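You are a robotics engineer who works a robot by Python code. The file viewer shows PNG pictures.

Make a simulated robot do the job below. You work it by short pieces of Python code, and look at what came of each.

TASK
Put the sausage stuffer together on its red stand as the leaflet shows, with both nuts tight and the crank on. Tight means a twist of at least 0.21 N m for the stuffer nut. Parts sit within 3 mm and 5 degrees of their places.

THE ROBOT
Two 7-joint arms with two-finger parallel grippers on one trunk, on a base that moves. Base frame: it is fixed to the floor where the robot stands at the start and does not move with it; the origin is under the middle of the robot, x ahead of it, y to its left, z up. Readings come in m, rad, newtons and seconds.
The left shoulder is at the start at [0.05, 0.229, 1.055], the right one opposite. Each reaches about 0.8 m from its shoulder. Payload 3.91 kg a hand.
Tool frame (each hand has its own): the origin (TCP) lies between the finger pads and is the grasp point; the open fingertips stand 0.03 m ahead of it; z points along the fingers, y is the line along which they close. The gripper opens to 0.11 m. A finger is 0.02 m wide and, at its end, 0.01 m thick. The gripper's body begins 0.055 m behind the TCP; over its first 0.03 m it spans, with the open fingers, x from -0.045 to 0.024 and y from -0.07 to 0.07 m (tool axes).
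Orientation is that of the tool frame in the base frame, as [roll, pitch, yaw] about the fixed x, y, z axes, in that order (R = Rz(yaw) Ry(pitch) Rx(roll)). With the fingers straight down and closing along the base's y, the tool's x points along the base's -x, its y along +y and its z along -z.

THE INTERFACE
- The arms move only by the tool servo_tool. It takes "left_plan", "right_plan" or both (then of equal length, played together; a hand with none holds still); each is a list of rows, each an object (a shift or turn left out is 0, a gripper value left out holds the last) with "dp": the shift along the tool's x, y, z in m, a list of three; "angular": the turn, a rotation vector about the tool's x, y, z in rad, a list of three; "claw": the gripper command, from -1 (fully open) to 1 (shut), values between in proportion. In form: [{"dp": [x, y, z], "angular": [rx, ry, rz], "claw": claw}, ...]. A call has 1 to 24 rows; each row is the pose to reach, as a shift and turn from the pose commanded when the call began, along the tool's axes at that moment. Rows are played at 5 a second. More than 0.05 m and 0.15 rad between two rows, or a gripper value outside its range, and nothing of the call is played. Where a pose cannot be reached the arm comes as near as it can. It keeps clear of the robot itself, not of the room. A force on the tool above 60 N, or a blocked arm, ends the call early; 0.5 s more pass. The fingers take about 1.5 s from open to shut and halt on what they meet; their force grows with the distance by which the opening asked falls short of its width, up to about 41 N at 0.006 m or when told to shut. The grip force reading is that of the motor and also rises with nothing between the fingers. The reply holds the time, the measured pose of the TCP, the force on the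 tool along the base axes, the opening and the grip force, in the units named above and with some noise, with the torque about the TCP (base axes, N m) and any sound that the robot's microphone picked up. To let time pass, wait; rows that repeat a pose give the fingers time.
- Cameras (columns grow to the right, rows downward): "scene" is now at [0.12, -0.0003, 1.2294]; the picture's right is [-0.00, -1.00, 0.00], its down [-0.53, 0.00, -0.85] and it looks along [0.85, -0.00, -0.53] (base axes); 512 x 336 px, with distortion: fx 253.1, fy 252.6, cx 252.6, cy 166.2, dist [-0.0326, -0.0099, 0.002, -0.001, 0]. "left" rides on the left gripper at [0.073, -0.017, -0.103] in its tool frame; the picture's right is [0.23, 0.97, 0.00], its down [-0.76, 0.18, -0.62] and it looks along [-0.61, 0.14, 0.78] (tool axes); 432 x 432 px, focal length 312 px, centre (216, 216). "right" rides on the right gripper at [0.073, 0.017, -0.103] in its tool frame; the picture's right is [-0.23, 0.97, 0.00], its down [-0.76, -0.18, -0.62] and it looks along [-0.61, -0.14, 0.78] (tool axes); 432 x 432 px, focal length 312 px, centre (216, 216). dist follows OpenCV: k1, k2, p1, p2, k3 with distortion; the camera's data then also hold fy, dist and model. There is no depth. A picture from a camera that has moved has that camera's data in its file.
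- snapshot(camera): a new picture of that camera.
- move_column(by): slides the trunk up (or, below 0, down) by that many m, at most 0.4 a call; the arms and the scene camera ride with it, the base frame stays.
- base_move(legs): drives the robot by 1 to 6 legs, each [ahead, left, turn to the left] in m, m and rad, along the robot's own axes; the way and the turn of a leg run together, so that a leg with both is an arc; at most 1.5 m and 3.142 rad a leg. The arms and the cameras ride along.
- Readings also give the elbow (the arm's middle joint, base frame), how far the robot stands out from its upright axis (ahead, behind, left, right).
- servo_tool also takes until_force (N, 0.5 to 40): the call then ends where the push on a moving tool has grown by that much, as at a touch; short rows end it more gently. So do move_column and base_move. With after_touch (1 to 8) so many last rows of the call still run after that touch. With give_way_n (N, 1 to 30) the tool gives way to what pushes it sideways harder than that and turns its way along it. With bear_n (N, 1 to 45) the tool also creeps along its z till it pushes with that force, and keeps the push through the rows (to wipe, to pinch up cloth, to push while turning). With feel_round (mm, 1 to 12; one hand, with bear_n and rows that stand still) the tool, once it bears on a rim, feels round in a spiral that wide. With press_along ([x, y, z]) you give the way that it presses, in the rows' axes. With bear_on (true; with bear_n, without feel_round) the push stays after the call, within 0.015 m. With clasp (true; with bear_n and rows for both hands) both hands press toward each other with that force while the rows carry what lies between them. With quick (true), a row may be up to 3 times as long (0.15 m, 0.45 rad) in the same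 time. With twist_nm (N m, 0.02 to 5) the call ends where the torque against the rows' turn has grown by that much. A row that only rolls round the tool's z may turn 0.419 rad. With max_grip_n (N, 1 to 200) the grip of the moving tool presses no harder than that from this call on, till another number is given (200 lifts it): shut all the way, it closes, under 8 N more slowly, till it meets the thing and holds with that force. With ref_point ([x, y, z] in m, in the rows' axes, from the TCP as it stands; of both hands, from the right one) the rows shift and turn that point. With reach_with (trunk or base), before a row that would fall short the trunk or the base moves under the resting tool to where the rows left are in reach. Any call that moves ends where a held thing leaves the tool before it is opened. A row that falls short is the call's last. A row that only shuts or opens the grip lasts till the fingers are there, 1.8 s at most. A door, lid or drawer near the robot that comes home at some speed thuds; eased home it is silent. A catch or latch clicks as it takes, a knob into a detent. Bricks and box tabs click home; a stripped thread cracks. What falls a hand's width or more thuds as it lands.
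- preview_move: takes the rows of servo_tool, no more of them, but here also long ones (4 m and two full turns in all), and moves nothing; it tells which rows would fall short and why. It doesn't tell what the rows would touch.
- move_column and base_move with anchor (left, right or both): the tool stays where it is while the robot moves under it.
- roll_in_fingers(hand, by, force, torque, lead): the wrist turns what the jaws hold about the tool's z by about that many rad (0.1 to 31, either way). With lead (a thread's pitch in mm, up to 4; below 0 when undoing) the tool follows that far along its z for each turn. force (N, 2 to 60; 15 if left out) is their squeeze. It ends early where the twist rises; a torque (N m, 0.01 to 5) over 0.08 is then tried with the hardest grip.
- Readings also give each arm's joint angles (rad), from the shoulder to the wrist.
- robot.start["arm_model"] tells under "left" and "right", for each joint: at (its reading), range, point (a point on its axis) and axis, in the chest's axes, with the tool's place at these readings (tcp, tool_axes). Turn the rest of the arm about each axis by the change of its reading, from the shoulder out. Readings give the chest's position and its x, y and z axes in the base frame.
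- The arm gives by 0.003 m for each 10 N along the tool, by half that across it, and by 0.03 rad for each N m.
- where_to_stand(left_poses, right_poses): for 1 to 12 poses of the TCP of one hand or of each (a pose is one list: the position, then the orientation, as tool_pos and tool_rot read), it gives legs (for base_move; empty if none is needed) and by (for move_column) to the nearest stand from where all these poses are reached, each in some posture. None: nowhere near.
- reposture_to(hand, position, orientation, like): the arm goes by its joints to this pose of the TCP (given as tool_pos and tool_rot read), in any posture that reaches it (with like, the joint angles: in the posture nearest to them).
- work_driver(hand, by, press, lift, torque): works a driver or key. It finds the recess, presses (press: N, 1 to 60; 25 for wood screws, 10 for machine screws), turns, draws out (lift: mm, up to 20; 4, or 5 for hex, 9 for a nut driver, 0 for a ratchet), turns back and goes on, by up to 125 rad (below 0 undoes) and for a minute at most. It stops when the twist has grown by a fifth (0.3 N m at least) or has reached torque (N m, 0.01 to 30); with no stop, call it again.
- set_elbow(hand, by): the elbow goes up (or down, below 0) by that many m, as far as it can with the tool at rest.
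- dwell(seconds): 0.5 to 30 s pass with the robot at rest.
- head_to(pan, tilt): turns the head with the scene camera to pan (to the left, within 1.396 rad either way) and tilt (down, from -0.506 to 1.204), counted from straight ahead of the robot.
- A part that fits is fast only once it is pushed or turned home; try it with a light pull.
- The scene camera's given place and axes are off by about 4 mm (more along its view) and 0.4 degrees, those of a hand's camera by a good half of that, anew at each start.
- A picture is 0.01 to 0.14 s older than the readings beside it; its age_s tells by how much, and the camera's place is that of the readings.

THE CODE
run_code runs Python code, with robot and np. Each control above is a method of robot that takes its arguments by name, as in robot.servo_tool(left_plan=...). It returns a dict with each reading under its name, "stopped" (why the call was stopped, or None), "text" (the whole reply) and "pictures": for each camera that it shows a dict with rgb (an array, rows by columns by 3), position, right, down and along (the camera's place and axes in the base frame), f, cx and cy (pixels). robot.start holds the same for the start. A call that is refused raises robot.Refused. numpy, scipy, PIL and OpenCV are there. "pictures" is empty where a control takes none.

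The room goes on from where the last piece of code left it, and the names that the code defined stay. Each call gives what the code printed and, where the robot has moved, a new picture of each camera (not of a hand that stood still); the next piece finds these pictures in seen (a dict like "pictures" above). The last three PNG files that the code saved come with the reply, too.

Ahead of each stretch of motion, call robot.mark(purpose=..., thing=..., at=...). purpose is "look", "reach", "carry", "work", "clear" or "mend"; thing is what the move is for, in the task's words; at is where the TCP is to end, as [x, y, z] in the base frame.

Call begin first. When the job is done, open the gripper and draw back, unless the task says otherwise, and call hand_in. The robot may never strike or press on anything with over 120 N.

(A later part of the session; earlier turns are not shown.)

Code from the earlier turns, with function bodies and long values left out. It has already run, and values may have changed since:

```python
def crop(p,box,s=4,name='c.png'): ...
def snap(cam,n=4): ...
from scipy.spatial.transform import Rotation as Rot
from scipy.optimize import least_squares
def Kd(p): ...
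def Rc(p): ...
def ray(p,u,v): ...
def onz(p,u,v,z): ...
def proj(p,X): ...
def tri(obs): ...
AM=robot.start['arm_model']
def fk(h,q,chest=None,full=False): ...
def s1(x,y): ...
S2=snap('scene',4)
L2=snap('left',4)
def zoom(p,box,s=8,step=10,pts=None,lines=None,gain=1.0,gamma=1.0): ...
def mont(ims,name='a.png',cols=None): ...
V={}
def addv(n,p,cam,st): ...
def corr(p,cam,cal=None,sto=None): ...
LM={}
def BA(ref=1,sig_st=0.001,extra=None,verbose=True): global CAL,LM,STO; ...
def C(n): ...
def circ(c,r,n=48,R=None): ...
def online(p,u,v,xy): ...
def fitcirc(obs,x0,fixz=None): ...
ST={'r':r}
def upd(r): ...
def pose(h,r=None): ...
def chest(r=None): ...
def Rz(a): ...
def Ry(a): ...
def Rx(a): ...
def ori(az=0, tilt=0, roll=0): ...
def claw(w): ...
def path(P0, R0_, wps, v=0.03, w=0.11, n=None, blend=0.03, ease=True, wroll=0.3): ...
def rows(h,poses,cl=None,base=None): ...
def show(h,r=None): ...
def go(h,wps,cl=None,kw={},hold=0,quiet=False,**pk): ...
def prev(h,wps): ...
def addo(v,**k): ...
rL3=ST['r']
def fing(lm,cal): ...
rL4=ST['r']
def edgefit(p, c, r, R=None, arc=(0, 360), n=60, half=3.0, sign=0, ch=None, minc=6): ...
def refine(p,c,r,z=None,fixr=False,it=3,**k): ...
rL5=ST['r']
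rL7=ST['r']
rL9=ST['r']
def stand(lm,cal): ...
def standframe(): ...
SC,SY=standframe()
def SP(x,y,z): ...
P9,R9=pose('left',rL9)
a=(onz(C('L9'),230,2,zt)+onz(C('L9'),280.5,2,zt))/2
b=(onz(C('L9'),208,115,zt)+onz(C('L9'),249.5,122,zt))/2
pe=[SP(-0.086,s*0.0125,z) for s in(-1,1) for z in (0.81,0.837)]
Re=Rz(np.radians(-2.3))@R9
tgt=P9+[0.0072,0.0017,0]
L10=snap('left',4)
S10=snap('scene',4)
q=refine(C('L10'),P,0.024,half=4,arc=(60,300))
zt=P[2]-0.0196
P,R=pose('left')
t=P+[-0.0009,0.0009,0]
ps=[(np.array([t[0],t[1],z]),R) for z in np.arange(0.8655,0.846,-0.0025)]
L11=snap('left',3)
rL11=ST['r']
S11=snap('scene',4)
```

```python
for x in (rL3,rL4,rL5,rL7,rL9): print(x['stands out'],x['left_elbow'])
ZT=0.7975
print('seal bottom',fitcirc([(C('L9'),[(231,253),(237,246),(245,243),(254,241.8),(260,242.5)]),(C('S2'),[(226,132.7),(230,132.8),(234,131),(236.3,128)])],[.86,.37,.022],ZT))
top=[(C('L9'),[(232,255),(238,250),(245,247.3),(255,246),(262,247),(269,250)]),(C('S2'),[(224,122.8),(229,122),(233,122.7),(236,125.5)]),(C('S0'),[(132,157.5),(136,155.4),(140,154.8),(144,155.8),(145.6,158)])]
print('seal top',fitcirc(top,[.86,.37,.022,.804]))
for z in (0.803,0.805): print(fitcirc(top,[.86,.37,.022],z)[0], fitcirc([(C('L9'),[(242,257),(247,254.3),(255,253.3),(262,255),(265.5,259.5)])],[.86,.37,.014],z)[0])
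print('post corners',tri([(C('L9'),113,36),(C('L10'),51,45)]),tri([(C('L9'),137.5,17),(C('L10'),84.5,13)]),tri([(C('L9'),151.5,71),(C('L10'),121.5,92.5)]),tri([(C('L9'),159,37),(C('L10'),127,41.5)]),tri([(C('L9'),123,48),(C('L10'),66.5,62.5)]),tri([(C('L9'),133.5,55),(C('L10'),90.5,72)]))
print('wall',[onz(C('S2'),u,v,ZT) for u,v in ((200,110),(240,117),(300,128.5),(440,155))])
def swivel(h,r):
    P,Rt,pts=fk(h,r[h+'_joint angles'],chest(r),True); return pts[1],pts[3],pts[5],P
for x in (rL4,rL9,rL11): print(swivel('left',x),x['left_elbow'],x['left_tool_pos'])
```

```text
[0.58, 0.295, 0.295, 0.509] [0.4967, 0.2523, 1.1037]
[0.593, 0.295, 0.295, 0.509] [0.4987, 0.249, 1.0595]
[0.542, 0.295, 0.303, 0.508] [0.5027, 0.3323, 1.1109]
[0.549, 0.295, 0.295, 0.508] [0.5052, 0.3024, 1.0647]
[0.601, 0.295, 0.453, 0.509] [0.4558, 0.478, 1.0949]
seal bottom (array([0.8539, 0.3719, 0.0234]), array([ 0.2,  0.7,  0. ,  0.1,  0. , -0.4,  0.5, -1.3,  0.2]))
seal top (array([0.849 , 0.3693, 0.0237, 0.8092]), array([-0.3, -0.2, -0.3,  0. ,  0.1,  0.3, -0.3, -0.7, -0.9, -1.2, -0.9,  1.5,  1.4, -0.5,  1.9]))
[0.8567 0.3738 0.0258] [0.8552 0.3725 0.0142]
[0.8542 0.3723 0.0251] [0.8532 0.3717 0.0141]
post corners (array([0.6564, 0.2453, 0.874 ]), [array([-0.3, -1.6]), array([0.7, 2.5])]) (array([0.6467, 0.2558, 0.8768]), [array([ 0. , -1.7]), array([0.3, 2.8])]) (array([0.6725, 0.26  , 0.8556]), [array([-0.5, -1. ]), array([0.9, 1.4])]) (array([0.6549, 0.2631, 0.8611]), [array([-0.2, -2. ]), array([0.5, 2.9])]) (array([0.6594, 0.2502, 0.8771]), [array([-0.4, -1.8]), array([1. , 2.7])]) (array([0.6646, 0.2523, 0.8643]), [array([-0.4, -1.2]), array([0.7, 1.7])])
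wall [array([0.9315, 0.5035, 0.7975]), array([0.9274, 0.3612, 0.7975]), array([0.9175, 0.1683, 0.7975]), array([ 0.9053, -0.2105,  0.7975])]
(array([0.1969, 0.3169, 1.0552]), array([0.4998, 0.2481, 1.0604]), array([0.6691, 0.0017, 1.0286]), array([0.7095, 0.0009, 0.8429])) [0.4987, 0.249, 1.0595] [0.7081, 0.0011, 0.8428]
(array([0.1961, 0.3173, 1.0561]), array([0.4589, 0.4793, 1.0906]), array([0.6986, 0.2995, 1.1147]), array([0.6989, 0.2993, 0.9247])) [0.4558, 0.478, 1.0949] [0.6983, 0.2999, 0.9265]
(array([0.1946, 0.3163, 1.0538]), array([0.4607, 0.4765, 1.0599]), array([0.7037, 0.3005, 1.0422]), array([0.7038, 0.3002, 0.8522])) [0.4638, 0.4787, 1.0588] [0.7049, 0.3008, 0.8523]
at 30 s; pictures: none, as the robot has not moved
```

```python
def boxpts(lo,hi,d=0.008):
    ax=[np.linspace(a,b,max(2,int((b-a)/d)+1)) for a,b in zip(lo,hi)]
    G=np.stack(np.meshgrid(*ax,indexing='ij'),-1); m=np.zeros(G.shape[:3],bool); m[[0,-1]]=1;m[:,[0,-1]]=1;m[:,:,[0,-1]]=1
    return G[m]
def handpts(h,w):
    s=-1 if h=='left' else 1; hw=max(0.06,w/2+0.016)
    cy=np.array([[0.036*np.cos(a),0.036*np.sin(a),z] for a in np.linspace(0,6.28,16) for z in np.arange(-0.17,-0.11,0.01)])
    return {'fingers':np.vstack([boxpts([-.011,k*w/2+min(0,k*.011),0],[.011,k*w/2+max(0,k*.011),.032],.006) for k in(-1,1)]+[boxpts([-.012,k*w/2+min(0,k*.017),-.055],[.012,k*w/2+max(0,k*.017),0]) for k in(-1,1)]),
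      'body':boxpts([-.045,-hw,-.115],[.024,hw,-.055]),'flange':cy,
      'cam':boxpts([0.058,s*.02-.02,-.14],[0.108,s*.02+.02,-.088])}
def d_cyl(X,c,r,z0,z1):
    a=np.hypot(X[:,0]-c[0],X[:,1]-c[1])-r; b=np.maximum(z0-X[:,2],X[:,2]-z1)
    return np.minimum(np.maximum(a,b),0)+np.hypot(np.maximum(a,0),np.maximum(b,0))
def d_box(X,c,hs,yaw=0):
    q=np.abs((X-np.array(c))@Rz(yaw))-np.array(hs); return np.linalg.norm(np.maximum(q,0),axis=1)+np.minimum(q.max(1),0)
OB={'colL':lambda X:d_cyl(X,SP(0,.0905,0),.009,.8,1.08),'colR':lambda X:d_cyl(X,SP(0,-.0905,0),.009,.8,1.08),
 'posts':lambda X:np.min([d_box(X,SP(a*.0445,b*.0445,.84),[.015,.0075,.037],SY+np.arctan2(b,a)) for a in(-1,1) for b in(-1,1)],0),
 'elbow':lambda X:d_cyl(X,SC,.024,.8,.865),'table':lambda X:d_box(X,[.73,.14,.78],[.2,.51,ZT-.78],-0.035),
 'wall':lambda X:0.912+0.037*X[:,1]-X[:,0],'side':lambda X:0.652-X[:,1],'shelf':lambda X:d_box(X,[.86,-.09,1.2],[.08,.255,.168],-0.035),
 'barrel':lambda X:d_cyl(X,[.69,.545],.062,.8,.95),'piston':lambda X:np.minimum(d_cyl(X,[.862,.568],.058,.8,.825),d_cyl(X,[.862,.568],.008,.8,1.07))}
def armpts(h,P,R,sw,sh=None):
    c,A=chest(); sh=sh if sh is not None else c+A@np.array(AM[h]['point'][1]); W=P-0.19*R[:,2]; d=np.linalg.norm(W-sh); u=(W-sh)/d
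    a=(d*d+.311**2-.301**2)/(2*d); rad=np.sqrt(max(.311**2-a*a,0)); o=np.cross([0,0,1],u); o/=np.linalg.norm(o); up=np.cross(u,o); o*=(1 if h=='left' else -1)
    E=sh+a*u+rad*(np.cos(sw)*o+np.sin(sw)*up); return sh,E,W,d
def clear(h,poses,w,sw=0.05,skip=(),thr=0.03,sh=None,extra=None):
    hp=handpts(h,w); best={}; dm=0
    if extra is not None: hp['held']=extra
    for i,(P,R) in enumerate(poses):
        P=np.array(P,float); s,E,W,d=armpts(h,P,R,sw,sh); dm=max(dm,d); t=np.linspace(0,1,30)[:,None]
        parts={k:(P+v@R.T,0) for k,v in hp.items()}; parts['fore']=(W+t*(E-W),0.027+0.012*t[:,0]); parts['wrist']=(W[None],0.045); parts['elb']=(E[None],0.065)
        for k,(X,rr) in parts.items():
            for o,f in OB.items():
                if o in skip: continue
                v=float(np.min(f(X)-rr))
                if v<best.get((k,o),(9,))[0]: best[(k,o)]=(round(v,3),i)
    print('max reach %.3f'%dm,{k:v for k,v in sorted(best.items(),key=lambda kv:kv[1]) if v[0]<thr})
seal=np.array([0.853,0.3715,ZT])
def sealgrasp(az,tilt): 
    R=ori(az,tilt); t=np.radians(tilt); f=0.031*np.sin(t)-0.01*np.cos(t)+0.0025
    return seal+[-f*np.cos(np.radians(az)),-f*np.sin(np.radians(az)),0.031*np.cos(t)+0.01*np.sin(t)+0.001],R
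P,R=pose('left')
for az,tilt in ((30,28),(35,28),(35,26),(40,28),(30,32)):
    Pg,Rg=sealgrasp(az,tilt)
    wps=[([0.706,0.3008,0.925],ori(-2,4)),([0.785,0.305,0.935],ori(6,18)),(Pg+[-0.012,-0.008,0.055],Rg),(Pg,Rg)]
    print(az,tilt,Pg); clear('left',path(P,R,wps,v=0.015)[3:],0.072); prev('left',wps)
```

```text
30 28 [0.8459 0.3674 0.8306]
max reach 0.577 {('cam', 'posts'): (-0.005, 19), ('cam', 'elbow'): (-0.001, 19), ('fingers', 'table'): (-0.0, 20), ('fore', 'colL'): (0.004, 20), ('fingers', 'posts'): (0.01, 2), ('fingers', 'elbow'): (0.012, 0), ('body', 'colL'): (0.02, 3), ('body', 'colR'): (0.022, 1), ('body', 'posts'): (0.024, 20), ('cam', 'colR'): (0.026, 14), ('fingers', 'colL'): (0.027, 3), ('fingers', 'colR'): (0.029, 0)}
every row is in reach
35 28 [0.8463 0.3668 0.8306]
max reach 0.581 {('cam', 'posts'): (-0.004, 20), ('fingers', 'table'): (-0.0, 20), ('cam', 'elbow'): (0.007, 20), ('fingers', 'posts'): (0.01, 2), ('fore', 'colL'): (0.01, 20), ('fingers', 'elbow'): (0.012, 0), ('cam', 'colR'): (0.017, 13), ('body', 'colL'): (0.02, 3), ('body', 'colR'): (0.022, 1), ('body', 'posts'): (0.022, 20), ('fingers', 'colL'): (0.027, 3), ('fingers', 'colR'): (0.029, 0)}
every row is in reach
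35 26 [0.8472 0.3674 0.8307]
max reach 0.587 {('cam', 'posts'): (-0.002, 19), ('fingers', 'table'): (-0.0, 20), ('fore', 'colL'): (0.008, 20), ('fingers', 'posts'): (0.01, 2), ('cam', 'elbow'): (0.01, 20), ('fingers', 'elbow'): (0.012, 0), ('cam', 'colR'): (0.019, 13), ('body', 'colL'): (0.02, 3), ('body', 'colR'): (0.022, 1), ('body', 'posts'): (0.026, 20), ('fingers', 'colL'): (0.027, 3), ('fingers', 'colR'): (0.029, 0), ('body', 'wall'): (0.029, 20)}
every row is in reach
40 28 [0.8467 0.3662 0.8306]
max reach 0.586 {('cam', 'posts'): (-0.004, 20), ('fingers', 'table'): (-0.0, 20), ('fingers', 'posts'): (0.01, 2), ('cam', 'colR'): (0.01, 13), ('fingers', 'elbow'): (0.012, 0), ('fore', 'colL'): (0.016, 20), ('cam', 'elbow'): (0.019, 19), ('body', 'colL'): (0.02, 3), ('body', 'posts'): (0.02, 20), ('body', 'colR'): (0.022, 1), ('fingers', 'colL'): (0.027, 3), ('body', 'wall'): (0.028, 20), ('fingers', 'colR'): (0.029, 0), ('fingers', 'wall'): (0.029, 20)}
every row is in reach
30 32 [0.844  0.3663 0.8301]
max reach 0.566 {('cam', 'posts'): (-0.007, 18), ('cam', 'elbow'): (-0.007, 19), ('fingers', 'table'): (-0.0, 20), ('fingers', 'posts'): (0.01, 2), ('fore', 'colL'): (0.01, 20), ('fingers', 'elbow'): (0.012, 0), ('body', 'posts'): (0.017, 20), ('body', 'colL'): (0.02, 3), ('body', 'colR'): (0.022, 1), ('cam', 'colR'): (0.023, 14), ('fingers', 'colL'): (0.027, 3), ('fingers', 'colR'): (0.029, 0)}
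every row is in reach
at 30 s; pictures: scene
```

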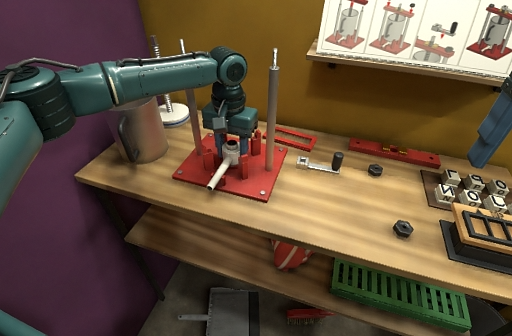

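```python
def boxlines(p,c,R,lo,hi):
    import itertools
    cs=[np.array(k) for k in itertools.product(*zip(lo,hi))]
    return [proj(p,[c+R@a,c+R@b]) for i,a in enumerate(cs) for b in cs[i+1:] if (np.abs(a-b)>1e-9).sum()==1]
ims=[]
for s,l,rr in (('S3','L3',rL3),('S9','L9',rL9),('S5','L5',rL5)):
    pl=C(l); u,v=proj(C(s),pl['position'])[0]; P,R=pose('left',rr)
    ims.append(zoom(V[s][0],(u-45,v-50,u+45,v+40),6,gamma=0.7,lines=boxlines(C(s),pl['position'],Rc(pl),[-.012,-.012,-.024],[.012,.012,0.0])+boxlines(C(s),P,R,[-.045,-.055,-.115],[.024,.055,-.055])))
mont(ims,'a.png')
```

```text
at 30 s; pictures: a.png
```

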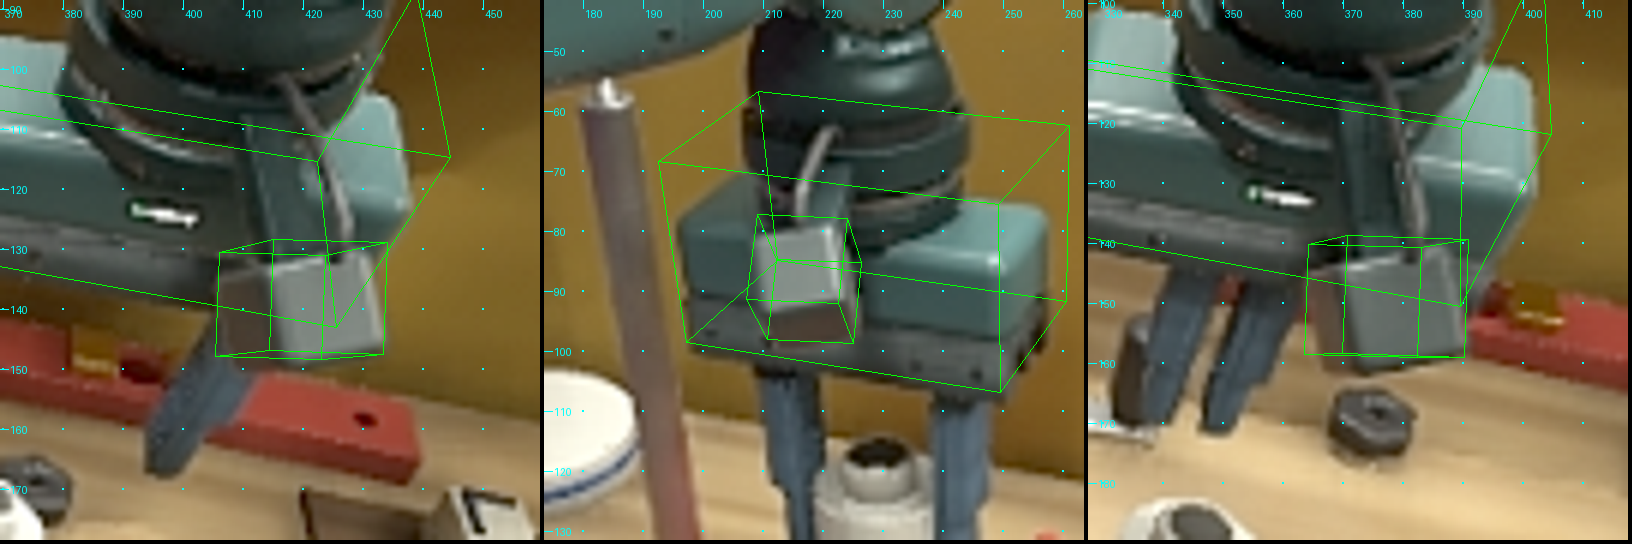

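```python
def handpts(h,w):
    s=-1 if h=='left' else 1; hw=max(0.057,w/2+0.016)
    Rcam=np.array([[-s*.23,.97,0],[-.76,-s*.18,-.62],[-.61,-s*.14,.78]]).T
    cy=np.array([[0.036*np.cos(a),0.036*np.sin(a),z] for a in np.linspace(0,6.28,16) for z in np.arange(-0.17,-0.10,0.01)])
    return {'fingers':np.vstack([boxpts([-.011,k*w/2+min(0,k*.011),0],[.011,k*w/2+max(0,k*.011),.031],.006) for k in(-1,1)]+[boxpts([-.012,k*w/2+min(0,k*.017),-.055],[.012,k*w/2+max(0,k*.017),0]) for k in(-1,1)]),
      'body':boxpts([-.045,-hw,-.103],[.024,hw,-.055]),'flange':cy,
      'cam':boxpts([-.013,-.013,-.026],[.013,.013,.002],.005)@Rcam.T+[0.073,s*.017,-.103]}
for az,tilt in ((30,28),(35,28),(35,26),(40,28),(45,28),(50,28),(55,30)):
    Pg,Rg=sealgrasp(az,tilt)
    wps=[([0.706,0.3008,0.925],ori(-2,4)),([0.785,0.305,0.935],ori(6,18)),(Pg+[-0.008,-0.006,0.055],Rg),(Pg,Rg)]
    print(az,tilt,Pg); clear('left',path(P,R,wps,v=0.015)[4:],0.072,thr=0.022)
```

```text
30 28 [0.8459 0.3674 0.8306]
max reach 0.577 {('body', 'colR'): (-0.008, 8), ('fingers', 'colR'): (-0.008, 12), ('flange', 'colR'): (-0.005, 10), ('wrist', 'colR'): (-0.003, 8), ('fingers', 'table'): (0.001, 33), ('fore', 'colL'): (0.004, 32), ('cam', 'posts'): (0.009, 33), ('fore', 'colR'): (0.015, 8), ('fingers', 'posts'): (0.017, 8), ('cam', 'elbow'): (0.017, 33)}
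35 28 [0.8463 0.3668 0.8306]
max reach 0.581 {('body', 'colR'): (-0.008, 8), ('fingers', 'colR'): (-0.008, 12), ('flange', 'colR'): (-0.005, 6), ('wrist', 'colR'): (-0.003, 8), ('fingers', 'table'): (0.001, 33), ('cam', 'posts'): (0.007, 33), ('fore', 'colL'): (0.01, 32), ('fore', 'colR'): (0.015, 8), ('fingers', 'posts'): (0.017, 8)}
35 26 [0.8472 0.3674 0.8307]
max reach 0.587 {('fingers', 'colR'): (-0.008, 12), ('body', 'colR'): (-0.007, 11), ('flange', 'colR'): (-0.005, 10), ('wrist', 'colR'): (-0.003, 8), ('fingers', 'table'): (0.001, 33), ('fore', 'colL'): (0.008, 33), ('cam', 'posts'): (0.013, 33), ('fore', 'colR'): (0.015, 8), ('fingers', 'posts'): (0.017, 8)}
40 28 [0.8467 0.3662 0.8306]
max reach 0.586 {('body', 'colR'): (-0.008, 8), ('fingers', 'colR'): (-0.008, 12), ('flange', 'colR'): (-0.005, 6), ('wrist', 'colR'): (-0.003, 8), ('fingers', 'table'): (0.001, 33), ('cam', 'posts'): (0.006, 33), ('fore', 'colR'): (0.015, 8), ('fore', 'colL'): (0.016, 33), ('fingers', 'posts'): (0.017, 8), ('body', 'posts'): (0.019, 33)}
45 28 [0.8472 0.3657 0.8306]
max reach 0.592 {('flange', 'colR'): (-0.007, 10), ('fingers', 'colR'): (-0.007, 11), ('body', 'colR'): (-0.007, 12), ('wrist', 'colR'): (-0.003, 8), ('fingers', 'table'): (0.001, 33), ('cam', 'posts'): (0.006, 33), ('fore', 'colR'): (0.015, 8), ('body', 'posts'): (0.016, 33), ('fingers', 'posts'): (0.017, 8)}
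50 28 [0.8477 0.3652 0.8306]
max reach 0.599 {('fingers', 'colR'): (-0.008, 12), ('body', 'colR'): (-0.007, 11), ('flange', 'colR'): (-0.006, 10), ('wrist', 'colR'): (-0.003, 8), ('fingers', 'table'): (0.001, 34), ('cam', 'posts'): (0.007, 34), ('body', 'posts'): (0.012, 34), ('fore', 'colR'): (0.015, 8), ('fingers', 'posts'): (0.017, 8), ('cam', 'colR'): (0.021, 25)}
55 30 [0.8476 0.3638 0.8303]
max reach 0.602 {('fingers', 'colR'): (-0.008, 12), ('body', 'colR'): (-0.007, 11), ('flange', 'colR'): (-0.006, 10), ('wrist', 'colR'): (-0.003, 8), ('fingers', 'table'): (0.001, 35), ('body', 'posts'): (0.006, 34), ('cam', 'posts'): (0.013, 35), ('fore', 'colR'): (0.015, 8), ('cam', 'colR'): (0.016, 25), ('fingers', 'posts'): (0.017, 8)}
at 30 s; pictures: none, as the robot has not moved
```

```python
for az,tilt in ((37,27),(40,26),(45,26)):
    Pg,Rg=sealgrasp(az,tilt)
    wps=[([0.706,0.3008,0.925],ori(-2,4)),([0.785,0.303,0.935],ori(6,18)),(Pg+[-0.008,-0.006,0.05],Rg),(Pg,Rg)]
    print(az,tilt,Pg); clear('left',path(*pose('left'),wps,v=0.015)[4:],0.072,thr=0.024); prev('left',wps)
```

```text
37 27 [0.8469 0.3669 0.8307]
max reach 0.586 {('fingers', 'table'): (0.001, 19), ('cam', 'posts'): (0.009, 19), ('fingers', 'posts'): (0.011, 1), ('fore', 'colL'): (0.011, 19), ('fingers', 'elbow'): (0.015, 0), ('body', 'posts'): (0.023, 19)}
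every row is in reach
40 26 [0.8476 0.3669 0.8307]
max reach 0.591 {('fingers', 'table'): (0.001, 19), ('fingers', 'posts'): (0.011, 1), ('cam', 'posts'): (0.012, 19), ('fore', 'colL'): (0.014, 17), ('fingers', 'elbow'): (0.015, 0), ('body', 'posts'): (0.023, 19)}
every row is in reach
45 26 [0.848  0.3665 0.8307]
max reach 0.597 {('fingers', 'table'): (0.001, 19), ('fingers', 'posts'): (0.011, 1), ('cam', 'posts'): (0.012, 19), ('fingers', 'elbow'): (0.015, 0), ('body', 'posts'): (0.019, 19), ('fore', 'colL'): (0.02, 13)}
every row is in reach
at 30 s; pictures: scene
```

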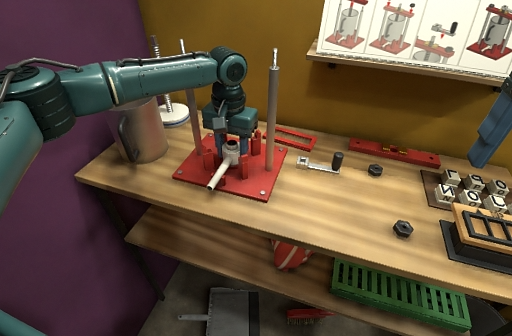

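```python
Pg,Rg=sealgrasp(43,26)
robot.mark(purpose="clear", thing="white elbow", at=[0.706,0.3008,0.925])
P,R=pose('left')
ps=[(P,R)]+path(P,R,[([0.7055,0.3008,0.915],R)],v=0.022,ease=True)
r=upd(robot.servo_tool(left_plan=rows('left',ps,claw(0.07)))); show('left')
L12=snap('left',3); addv('L12',L12,'left',1)
robot.mark(purpose="reach", thing="blue seal ring", at=Pg.tolist())
r=go('left',[([0.72,0.3008,0.932],ori(-1,6)),([0.785,0.302,0.935],ori(6,18)),(Pg+[-0.008,-0.006,0.05],Rg)],v=0.018,blend=0.02)
L13=snap('left',4); rL13=ST['r']; addv('L13',L13,'left',1); S13=snap('scene',4); addv('S13',S13,'scene',1)
zoom(L13,(0,0,432,280),3,20,lines=[proj(C('L13'),circ(seal+[0,0,.008],0.024))]).save('a.png')
zoom(S13,(130,20,330,220),5).save('b.png')
zoom(L12,(0,0,432,280),3,20).save('c.png')
```

```text
left t 31.4 pos [0.7051, 0.3018, 0.9147] rot [-3.14, 0.002, 3.08] F [0.4, -0.2, -0.2] T [0.02, -0.02, 0.0] w 0.0701 gf 0.0 
   q [1.689, 0.597, -1.6, 1.285, 1.655, -1.632, 0.623] elbow [0.461, 0.4738, 1.0835] chest [0.1455, 0.0871, 1.0539] stopped None
    ["left joints allow a turn about the tool's z of: [3.491, -2.443]"]
left t 34.6 pos [0.8397, 0.36, 0.8809] rot [3.141, 0.45, -2.399] F [-0.7, -0.2, -1.1] T [-0.03, 0.03, -0.03] w 0.0701 gf 0.1 
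   q [1.625, 0.33, -1.73, 0.735, 1.292, -1.335, 1.199] elbow [0.4959, 0.401, 1.0661] chest [0.145, 0.088, 1.0518] stopped None
    ["left joints allow a turn about the tool's z of: [4.189, -1.745]"]
at 35 s; pictures: scene, left, a.png, b.png, c.png
```

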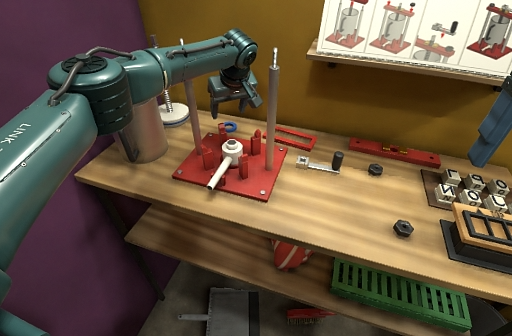

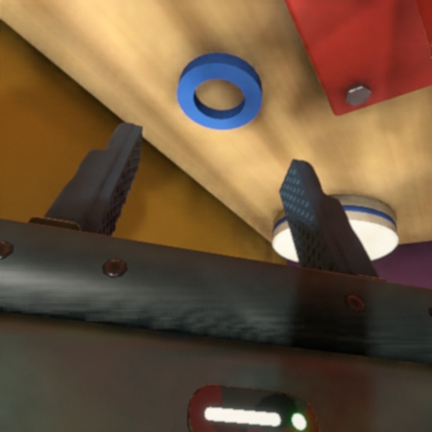

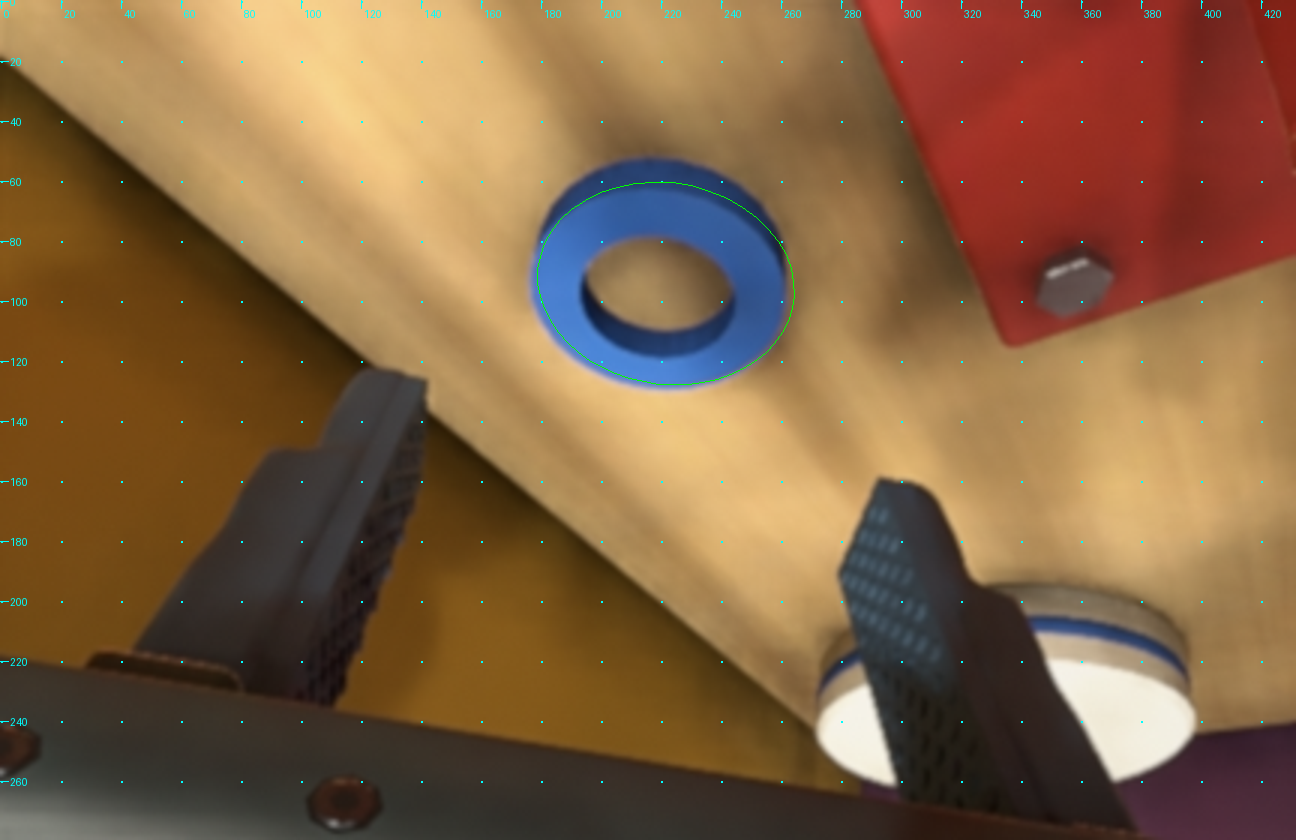

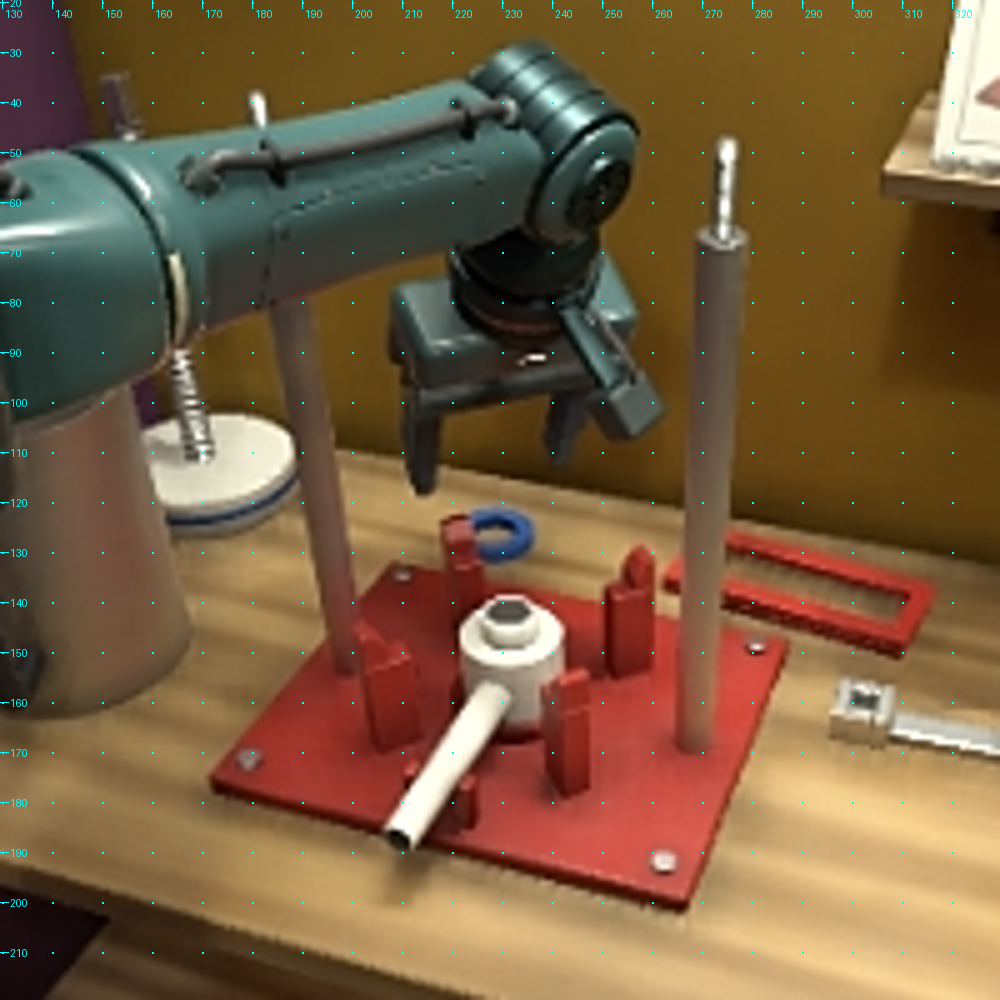

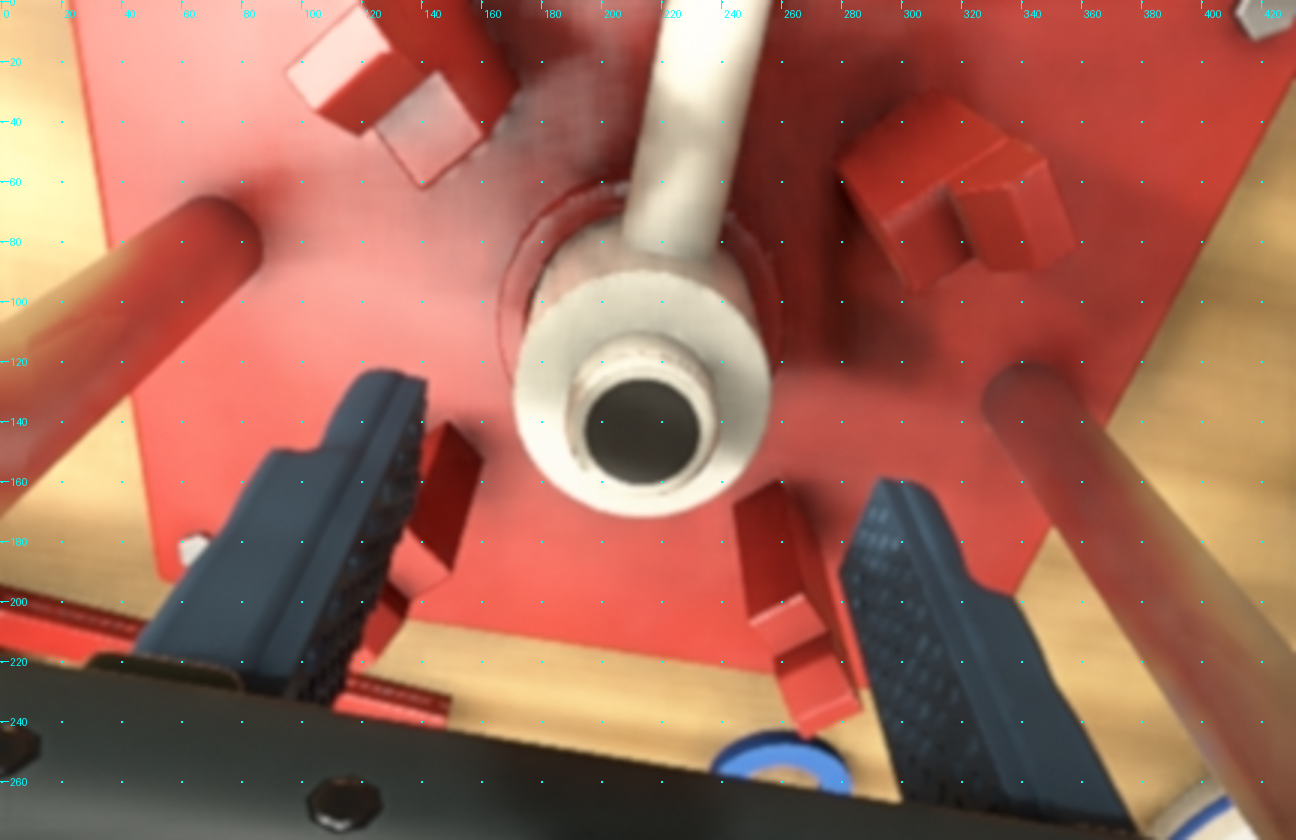

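```python
q=refine(C('L13'),seal+[0.001,-0.0005,.008],0.024,half=4,arc=(-70,160)); print(q)
q1=refine(C('L13'),q[0],0.0143,half=3,sign=1,ch=[-1,0,1],arc=(150,300)); print(q1)
qb=refine(C('L13'),[*q[0][:2],ZT],0.024,half=3,arc=(160,290),fixr=True); print(qb)
qs=refine(C('L12'),SP(0,0,0.8625),0.0101,sign=1); print(qs)
addo('L13',sBL=(358,95.3),seal=tuple(proj(C('L13'),q[0])[0]))
addo('L12',spig3=tuple(proj(C('L12'),qs[0])[0])); addo('S13',spig3=(231.4,141.8),sFR=(262.2,191.7),sFL=(179.2,171.3),sBR=(280.6,148.5),sBL=(210,134.6))
BA(extra=stand); SC,SY=standframe(); print(SC,np.degrees(SY))
q=refine(C('L13'),LM['seal'],0.024,half=4,arc=(-70,160)); print(q)
qb=refine(C('L13'),[*q[0][:2],ZT],0.024,half=3,arc=(160,290),fixr=True); print(qb)
print('piston',fitcirc([(C('L13'),[(272,240),(278,253),(296,261),(352,219.5),(375,222.5),(392,231),(398,240),(390,251.5),(372,260)]),(C('S13'),[(160,106),(168,103),(178,102.5),(186,105.5),(189,111),(184,117),(174,120.5),(164,121)])],[.86,.57,.058,.82]))
print('wall',[onz(C('L13'),u,v,ZT) for u,v in ((0,18),(120,121),(200,183),(270,241))],'side',onz(C('L13'),430,240,ZT))
```

```text
(array([0.8548, 0.3717, 0.8055]), np.float64(0.024125987796013194), np.float64(0.06), 60)
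(array([0.8552, 0.3718, 0.8055]), np.float64(0.01457928526914213), np.float64(0.04), 60)
(array([0.8552, 0.3721, 0.7975]), 0.024, np.float64(0.07), 60)
(array([0.7063, 0.3011, 0.8625]), np.float64(0.010390239426285496), np.float64(0.03), 60)
cost 50.98052411377108 206 75
{'scene': array([ 0.0035, -0.0006,  0.009 ,  0.0019,  0.0008,  0.0025]), 'left': array([ 0.0005,  0.0005, -0.0015, -0.0035,  0.0061,  0.0019]), 'right': array([ 0.0016, -0.001 , -0.0025,  0.0007,  0.0031, -0.0011])} {0: array([-0.0007, -0.0008, -0.0003])}
{'S1': {'seal': (-0.7, -0.3)}, 'L0': {'sFR': (-0.4, -0.7), 'tube': (-1.0, -0.2)}, 'L2': {'sFR': (1.3, 0.1)}, 'L3': {'crank': (0.9, 0.3)}, 'L4': {'crank': (-0.1, -1.2)}}
sFR [0.6206 0.2035 0.8143] [0.4612 0.4303 0.7927]
sFL [0.6262 0.4039 0.8143] [0.428  0.4394 0.8024]
sBL [0.7865 0.3996 0.8142] [0.3737 0.4477 0.804 ]
pegR [0.6177 0.2885 0.8387] [1.1353 0.7541 1.2992]
pegL [0.6179 0.3135 0.8387] [1.1401 0.8084 1.3002]
tube [0.5909 0.0029 0.8203] [0.8098 0.503  1.1503]
spig [ 0.7124 -0.0003  0.8519] [0.5662 0.3843 1.0063]
nut1 [ 0.6149 -0.0755  0.8139] [0.872  0.523  1.1649]
nut2 [ 0.7756 -0.0327  0.814 ] [0.9849 0.424  1.1636]
crank [0.7481 0.1377 0.8187] [0.5561 0.5168 0.8528]
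knob [0.7528 0.0603 0.8492] [4.1705 0.654  2.731 ]
barL [0.8707 0.0091 0.8144] [2.008  0.503  1.5737]
barR [ 0.8593 -0.1706  0.8144] [1.9032 1.081  1.5721]
barC [ 0.8651 -0.0807  0.8145] [1.922  0.6456 1.5734]
seal [0.8538 0.3721 0.8065] [0.9288 1.0018 1.552 ]
sBR [0.7809 0.1991 0.8143] [0.3969 0.3975 0.7917]
spig2 [0.6489 0.0408 0.8518] [0.4013 0.351  0.9905]
spig3 [0.7064 0.3021 0.8638] [0.862  0.4195 1.7017]
[0.7036 0.3015 0.8143] -1.5696119142718343
(array([0.8538, 0.3722, 0.8065]), np.float64(0.024230124677697033), np.float64(0.06), 60)
(array([0.8546, 0.373 , 0.7975]), 0.024, np.float64(0.05), 60)
piston (array([0.8484, 0.5578, 0.057 , 0.8279]), array([-0.1,  0.4,  3.1, -1.2, -0.8, -2.7, -2.3, -0.9,  3. , -3.2,  0.7,  0.2, -3.6, -0.7,  3.4,  3.4,  1.3]))
wall [array([0.9244, 0.2806, 0.7975]), array([0.9294, 0.36  , 0.7975]), array([0.9285, 0.4489, 0.7975]), array([0.9325, 0.5945, 0.7975])] side [0.7722 0.6552 0.7975]
at 35 s; pictures: none, as the robot has not moved
```

```python
ZT=0.799; seal=np.array([0.854,0.3722,ZT]); Pg,Rg=sealgrasp(43,26); print(Pg)
robot.mark(purpose="reach", thing="blue seal ring", at=Pg.tolist())
r=go('left',[(Pg+[0,0,0.022],Rg),(Pg+[0,0,0.008],Rg)],v=0.012,blend=0.01,cl=claw(0.066))
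P,R=pose('left')
ps=[(Pg+[0,0,dz],Rg) for dz in np.arange(0.006,-0.0061,-0.0015)]; ps.append((ps[-1][0]+[0,0,0.0008],Rg))
r=upd(robot.servo_tool(left_plan=rows('left',ps),until_force=3,after_touch=1)); show('left')
L14=snap('left',3); rL14=ST['r']; addv('L14',L14,'left',1)
P,R=pose('left')
q=refine(C('L14'),[0.854,0.3722,0.807],0.024,half=4,arc=(-70,160)); print(q,R.T@(q[0]-P))
zoom(L14,(100,60,330,260),5,20,lines=[proj(C('L14'),circ(q[0],0.024))]).save('a.png')
```

```text
[0.8488 0.3674 0.8322]
left t 36.1 pos [0.8498, 0.367, 0.84] rot [-3.139, 0.456, -2.388] F [0.0, -0.5, 0.1] T [0.03, -0.01, -0.01] w 0.0662 gf 0.0 
   q [1.545, 0.281, -1.721, 0.611, 1.267, -1.253, 1.162] elbow [0.4991, 0.3861, 1.0415] chest [0.145, 0.088, 1.0518] stopped None
    ["left joints allow a turn about the tool's z of: [4.189, -1.745]"]
left t 38.6 pos [0.8488, 0.3697, 0.8321] rot [-3.139, 0.456, -2.388] F [-0.5, -0.7, 0.2] T [-0.03, 0.0, 0.02] w 0.0662 gf 0.1 
   q [1.532, 0.288, -1.717, 0.62, 1.258, -1.244, 1.169] elbow [0.4978, 0.3868, 1.0381] chest [0.145, 0.088, 1.0518] stopped None
    ["left joints allow a turn about the tool's z of: [4.189, -1.92]", 'a touch in row 7; it went on from row 10']
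(array([0.8525, 0.3687, 0.807 ]), np.float64(0.02365361129717046), np.float64(0.08), 60) [ 0.0093 -0.0031  0.0234]
at 39 s; pictures: scene, left, a.png
```

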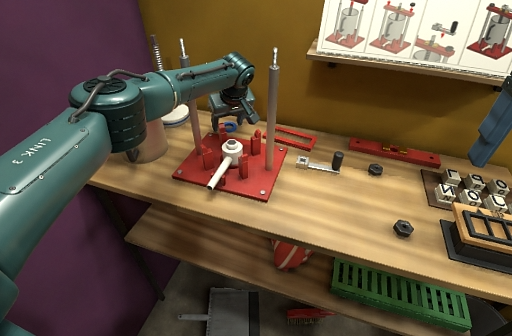

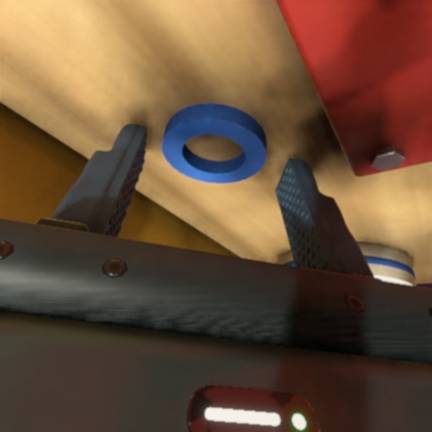

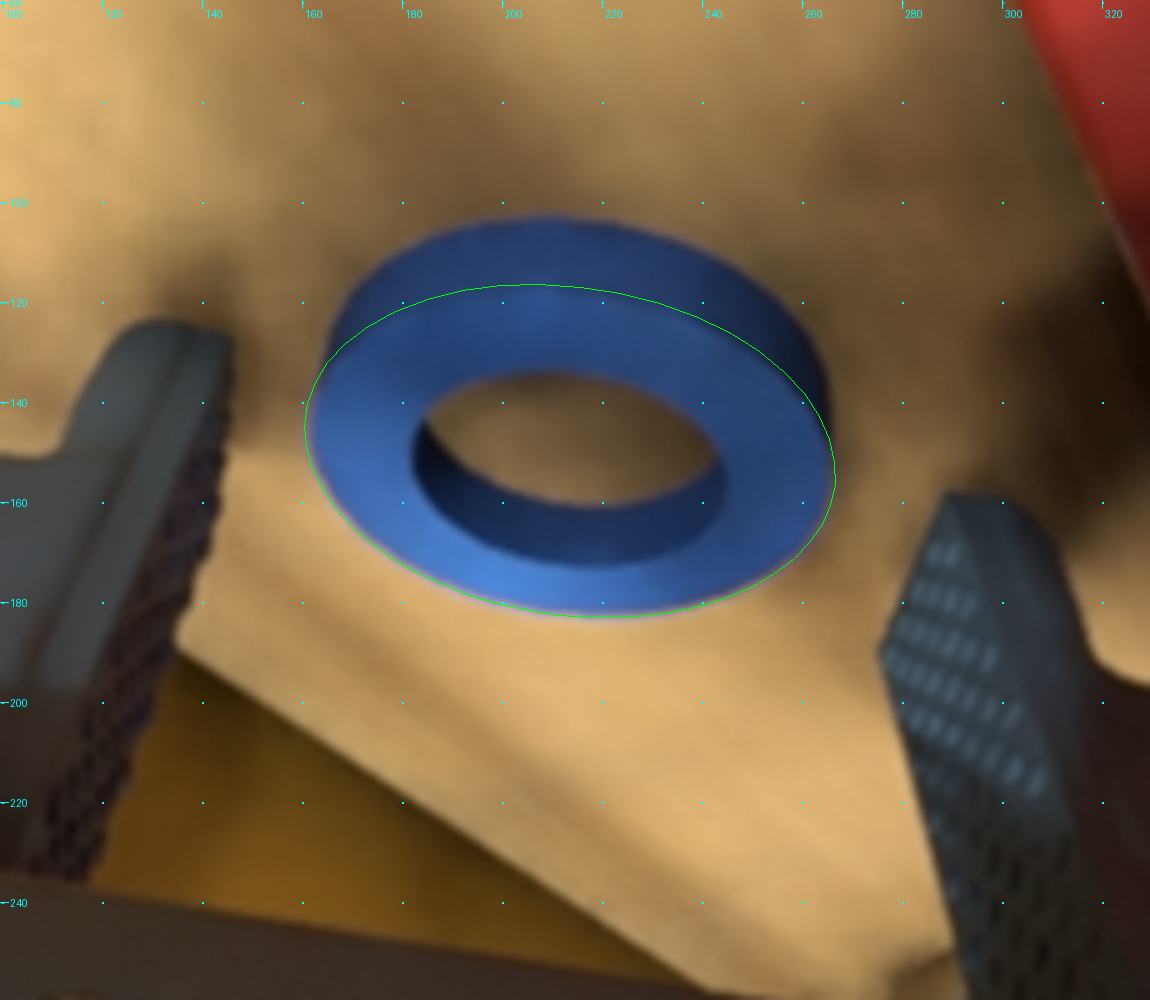

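```python
P,R=pose('left'); az=np.radians(43)
t=P-0.004*np.array([np.cos(az),np.sin(az),0])-0.002*R[:,1]+[0,0,0.0002]
ps=[((P+t)/2,R),(t,R),(t,R),(t,R)]
r=upd(robot.servo_tool(left_plan=rows('left',ps,[claw(0.062),claw(0.058),claw(0.056),1.0]))); show('left')
L15=snap('left',3); rL15=ST['r']; addv('L15',L15,'left',1)
if 0.043<r['left_width']<0.05:
    robot.mark(purpose="carry", thing="blue seal ring to the elbow's spigot", at=[0.698,0.30,0.886])
    P,R=pose('left'); r=go('left',[(P+[0,0,0.025],R)],v=0.008,cl=1)
L16=snap('left',3); rL16=ST['r']; addv('L16',L16,'left',1)
mont([zoom(L15,(130,80,300,220),4.5,20),zoom(L16,(130,80,300,220),4.5,20)],'a.png')
```

```text
left t 40.4 pos [0.848, 0.3647, 0.833] rot [3.141, 0.451, -2.39] F [0.6, -0.7, 1.3] T [0.01, 0.01, 0.0] w 0.0455 gf 41.3 
   q [1.532, 0.281, -1.716, 0.618, 1.26, -1.257, 1.171] elbow [0.5001, 0.3862, 1.0346] chest [0.145, 0.088, 1.0518] stopped None
    ["left joints allow a turn about the tool's z of: [4.189, -1.745]"]
left t 41.7 pos [0.8484, 0.3655, 0.857] rot [3.141, 0.451, -2.39] F [-0.2, -0.7, -0.9] T [0.0, 0.01, 0.01] w 0.0455 gf 40.9 
   q [1.571, 0.29, -1.696, 0.637, 1.26, -1.299, 1.161] elbow [0.4978, 0.3891, 1.048] chest [0.145, 0.088, 1.0518] stopped None
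    ["left joints allow a turn about the tool's z of: [4.189, -1.745]"]
at 42 s; pictures: scene, left, a.png
```

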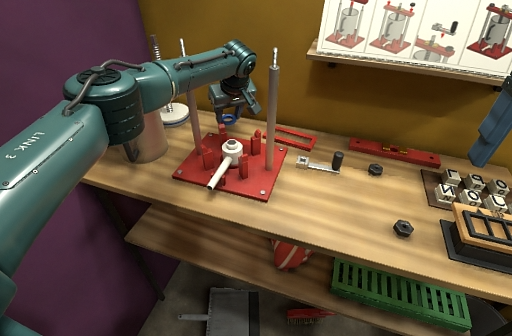

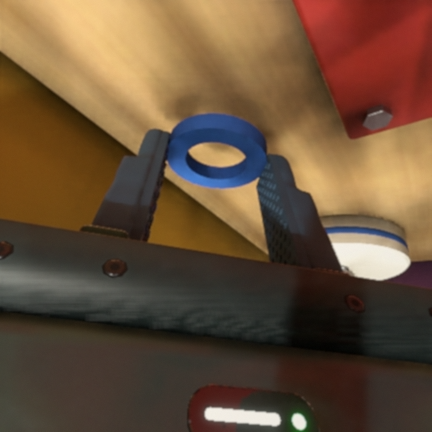

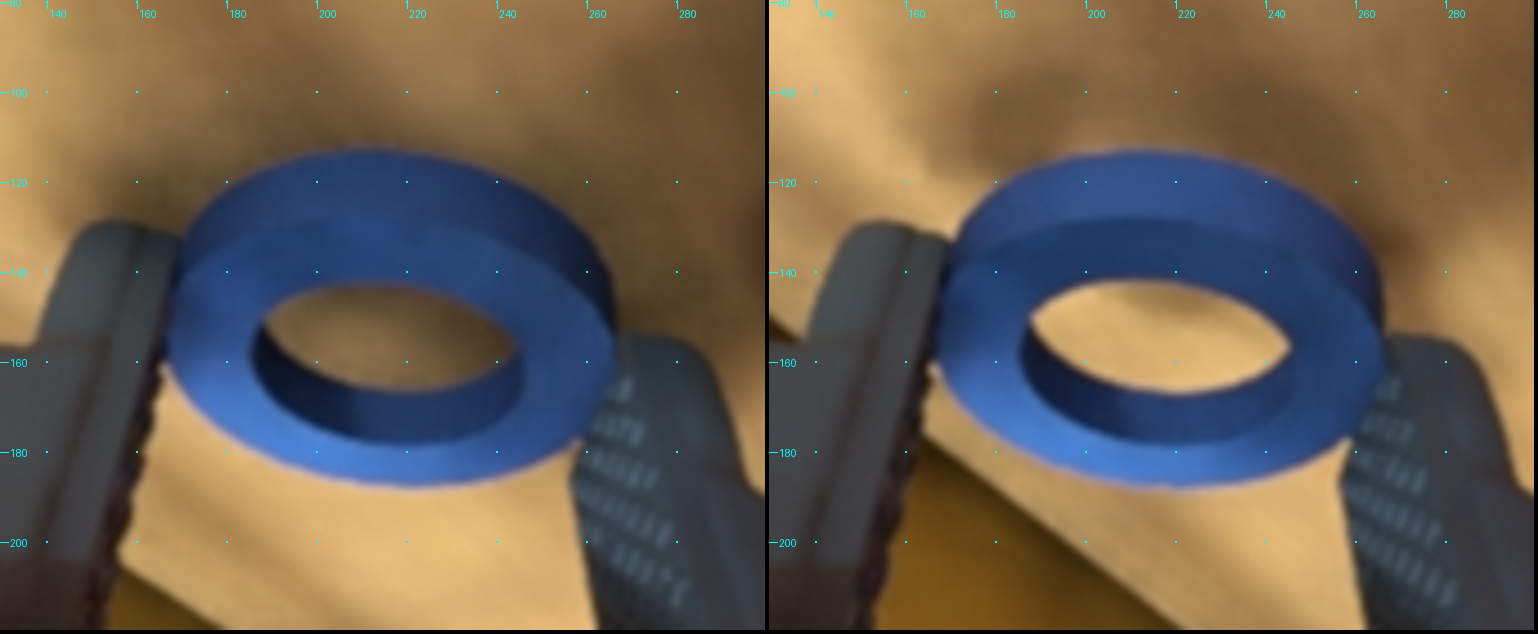

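```python
def fit_circles(p,c,specs,R=np.eye(3),free=(0,1,2,3,4),it=4,half=3):
    # specs: (dz, r, arc, kwargs); pose of a round part from its edges
    c=np.array(c,float)
    for k in range(it):
        E=[edgefit(p,c+R[:,2]*dz,r,R=R,arc=arc,half=half,n=40,**kw) for dz,r,arc,kw in specs]
        def mk(x):
            y=np.zeros(5); y[list(free)]=x; return c+y[:3],Rot.from_rotvec([y[3],y[4],0]).as_matrix()@R
        def res(x):
            cc,RR=mk(x); out=[]
            for (dz,r,arc,kw),pts in zip(specs,E):
                if len(pts)==0: continue
                e=proj(p,circ(cc+RR[:,2]*dz,r,360,RR)); i=np.linalg.norm(pts[:,None]-e[None,:-1],axis=2).argmin(1)
                t=e[i+1]-e[i]; t/=np.linalg.norm(t,axis=1)[:,None]; d=pts-e[i]; out.append(d[:,0]*t[:,1]-d[:,1]*t[:,0])
            return np.concatenate(out)
        s=least_squares(res,np.zeros(len(free)),x_scale=np.array([1e-3]*3+[2e-2]*2)[list(free)],loss='soft_l1',f_scale=.4,diff_step=None)
        c,R=mk(s.x)
    return c,R,round(float(np.median(np.abs(s.fun))),2),len(s.fun)
bl=dict(sign=1,ch=[1,0,-1]); bi=dict(sign=-1,ch=[1,0,-1])
SS=[(0,0.024,(-20,100),bl),(-0.008,0.024,(160,290),bl),(0,0.0145,(160,290),bi),(-0.008,0.0145,(-10,100),bi),(0,0.0145,(-20,110),dict(sign=1))]
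for v,c in (('L13',[0.854,0.372,0.807]),('L14',[0.8535,0.3705,0.806]),('L15',[0.854,0.372,0.807]),('L16',[0.8545,0.3725,0.831])):
    cc,RR,e,n=fit_circles(C(v),c,SS); print(v,cc,RR[:,2],e,n)
P,R=pose('left'); seal_t=R.T@(cc-P); sealn_t=R.T@RR[:,2]; print(seal_t,sealn_t)
zoom(L16,(130,80,300,220),7,20,lines=[proj(C('L16'),circ(cc+RR[:,2]*dz,r,48,RR)) for dz in(0,-.008) for r in(.024,.0145)]).save('a.png')
```

```text
L13 [0.8549 0.3732 0.8053] [-0.0199 -0.026   0.9995] 0.2 200
L14 [0.8547 0.3714 0.8047] [-0.011  -0.0133  0.9999] 0.21 200
L15 [0.8542 0.3712 0.8057] [-0.0087 -0.0005  1.    ] 0.22 200
L16 [0.8558 0.3725 0.8297] [-0.0227 -0.0067  0.9997] 0.38 200
[0.0028 0.     0.029 ] [-0.4167  0.0112 -0.909 ]
at 42 s; pictures: a.png
```

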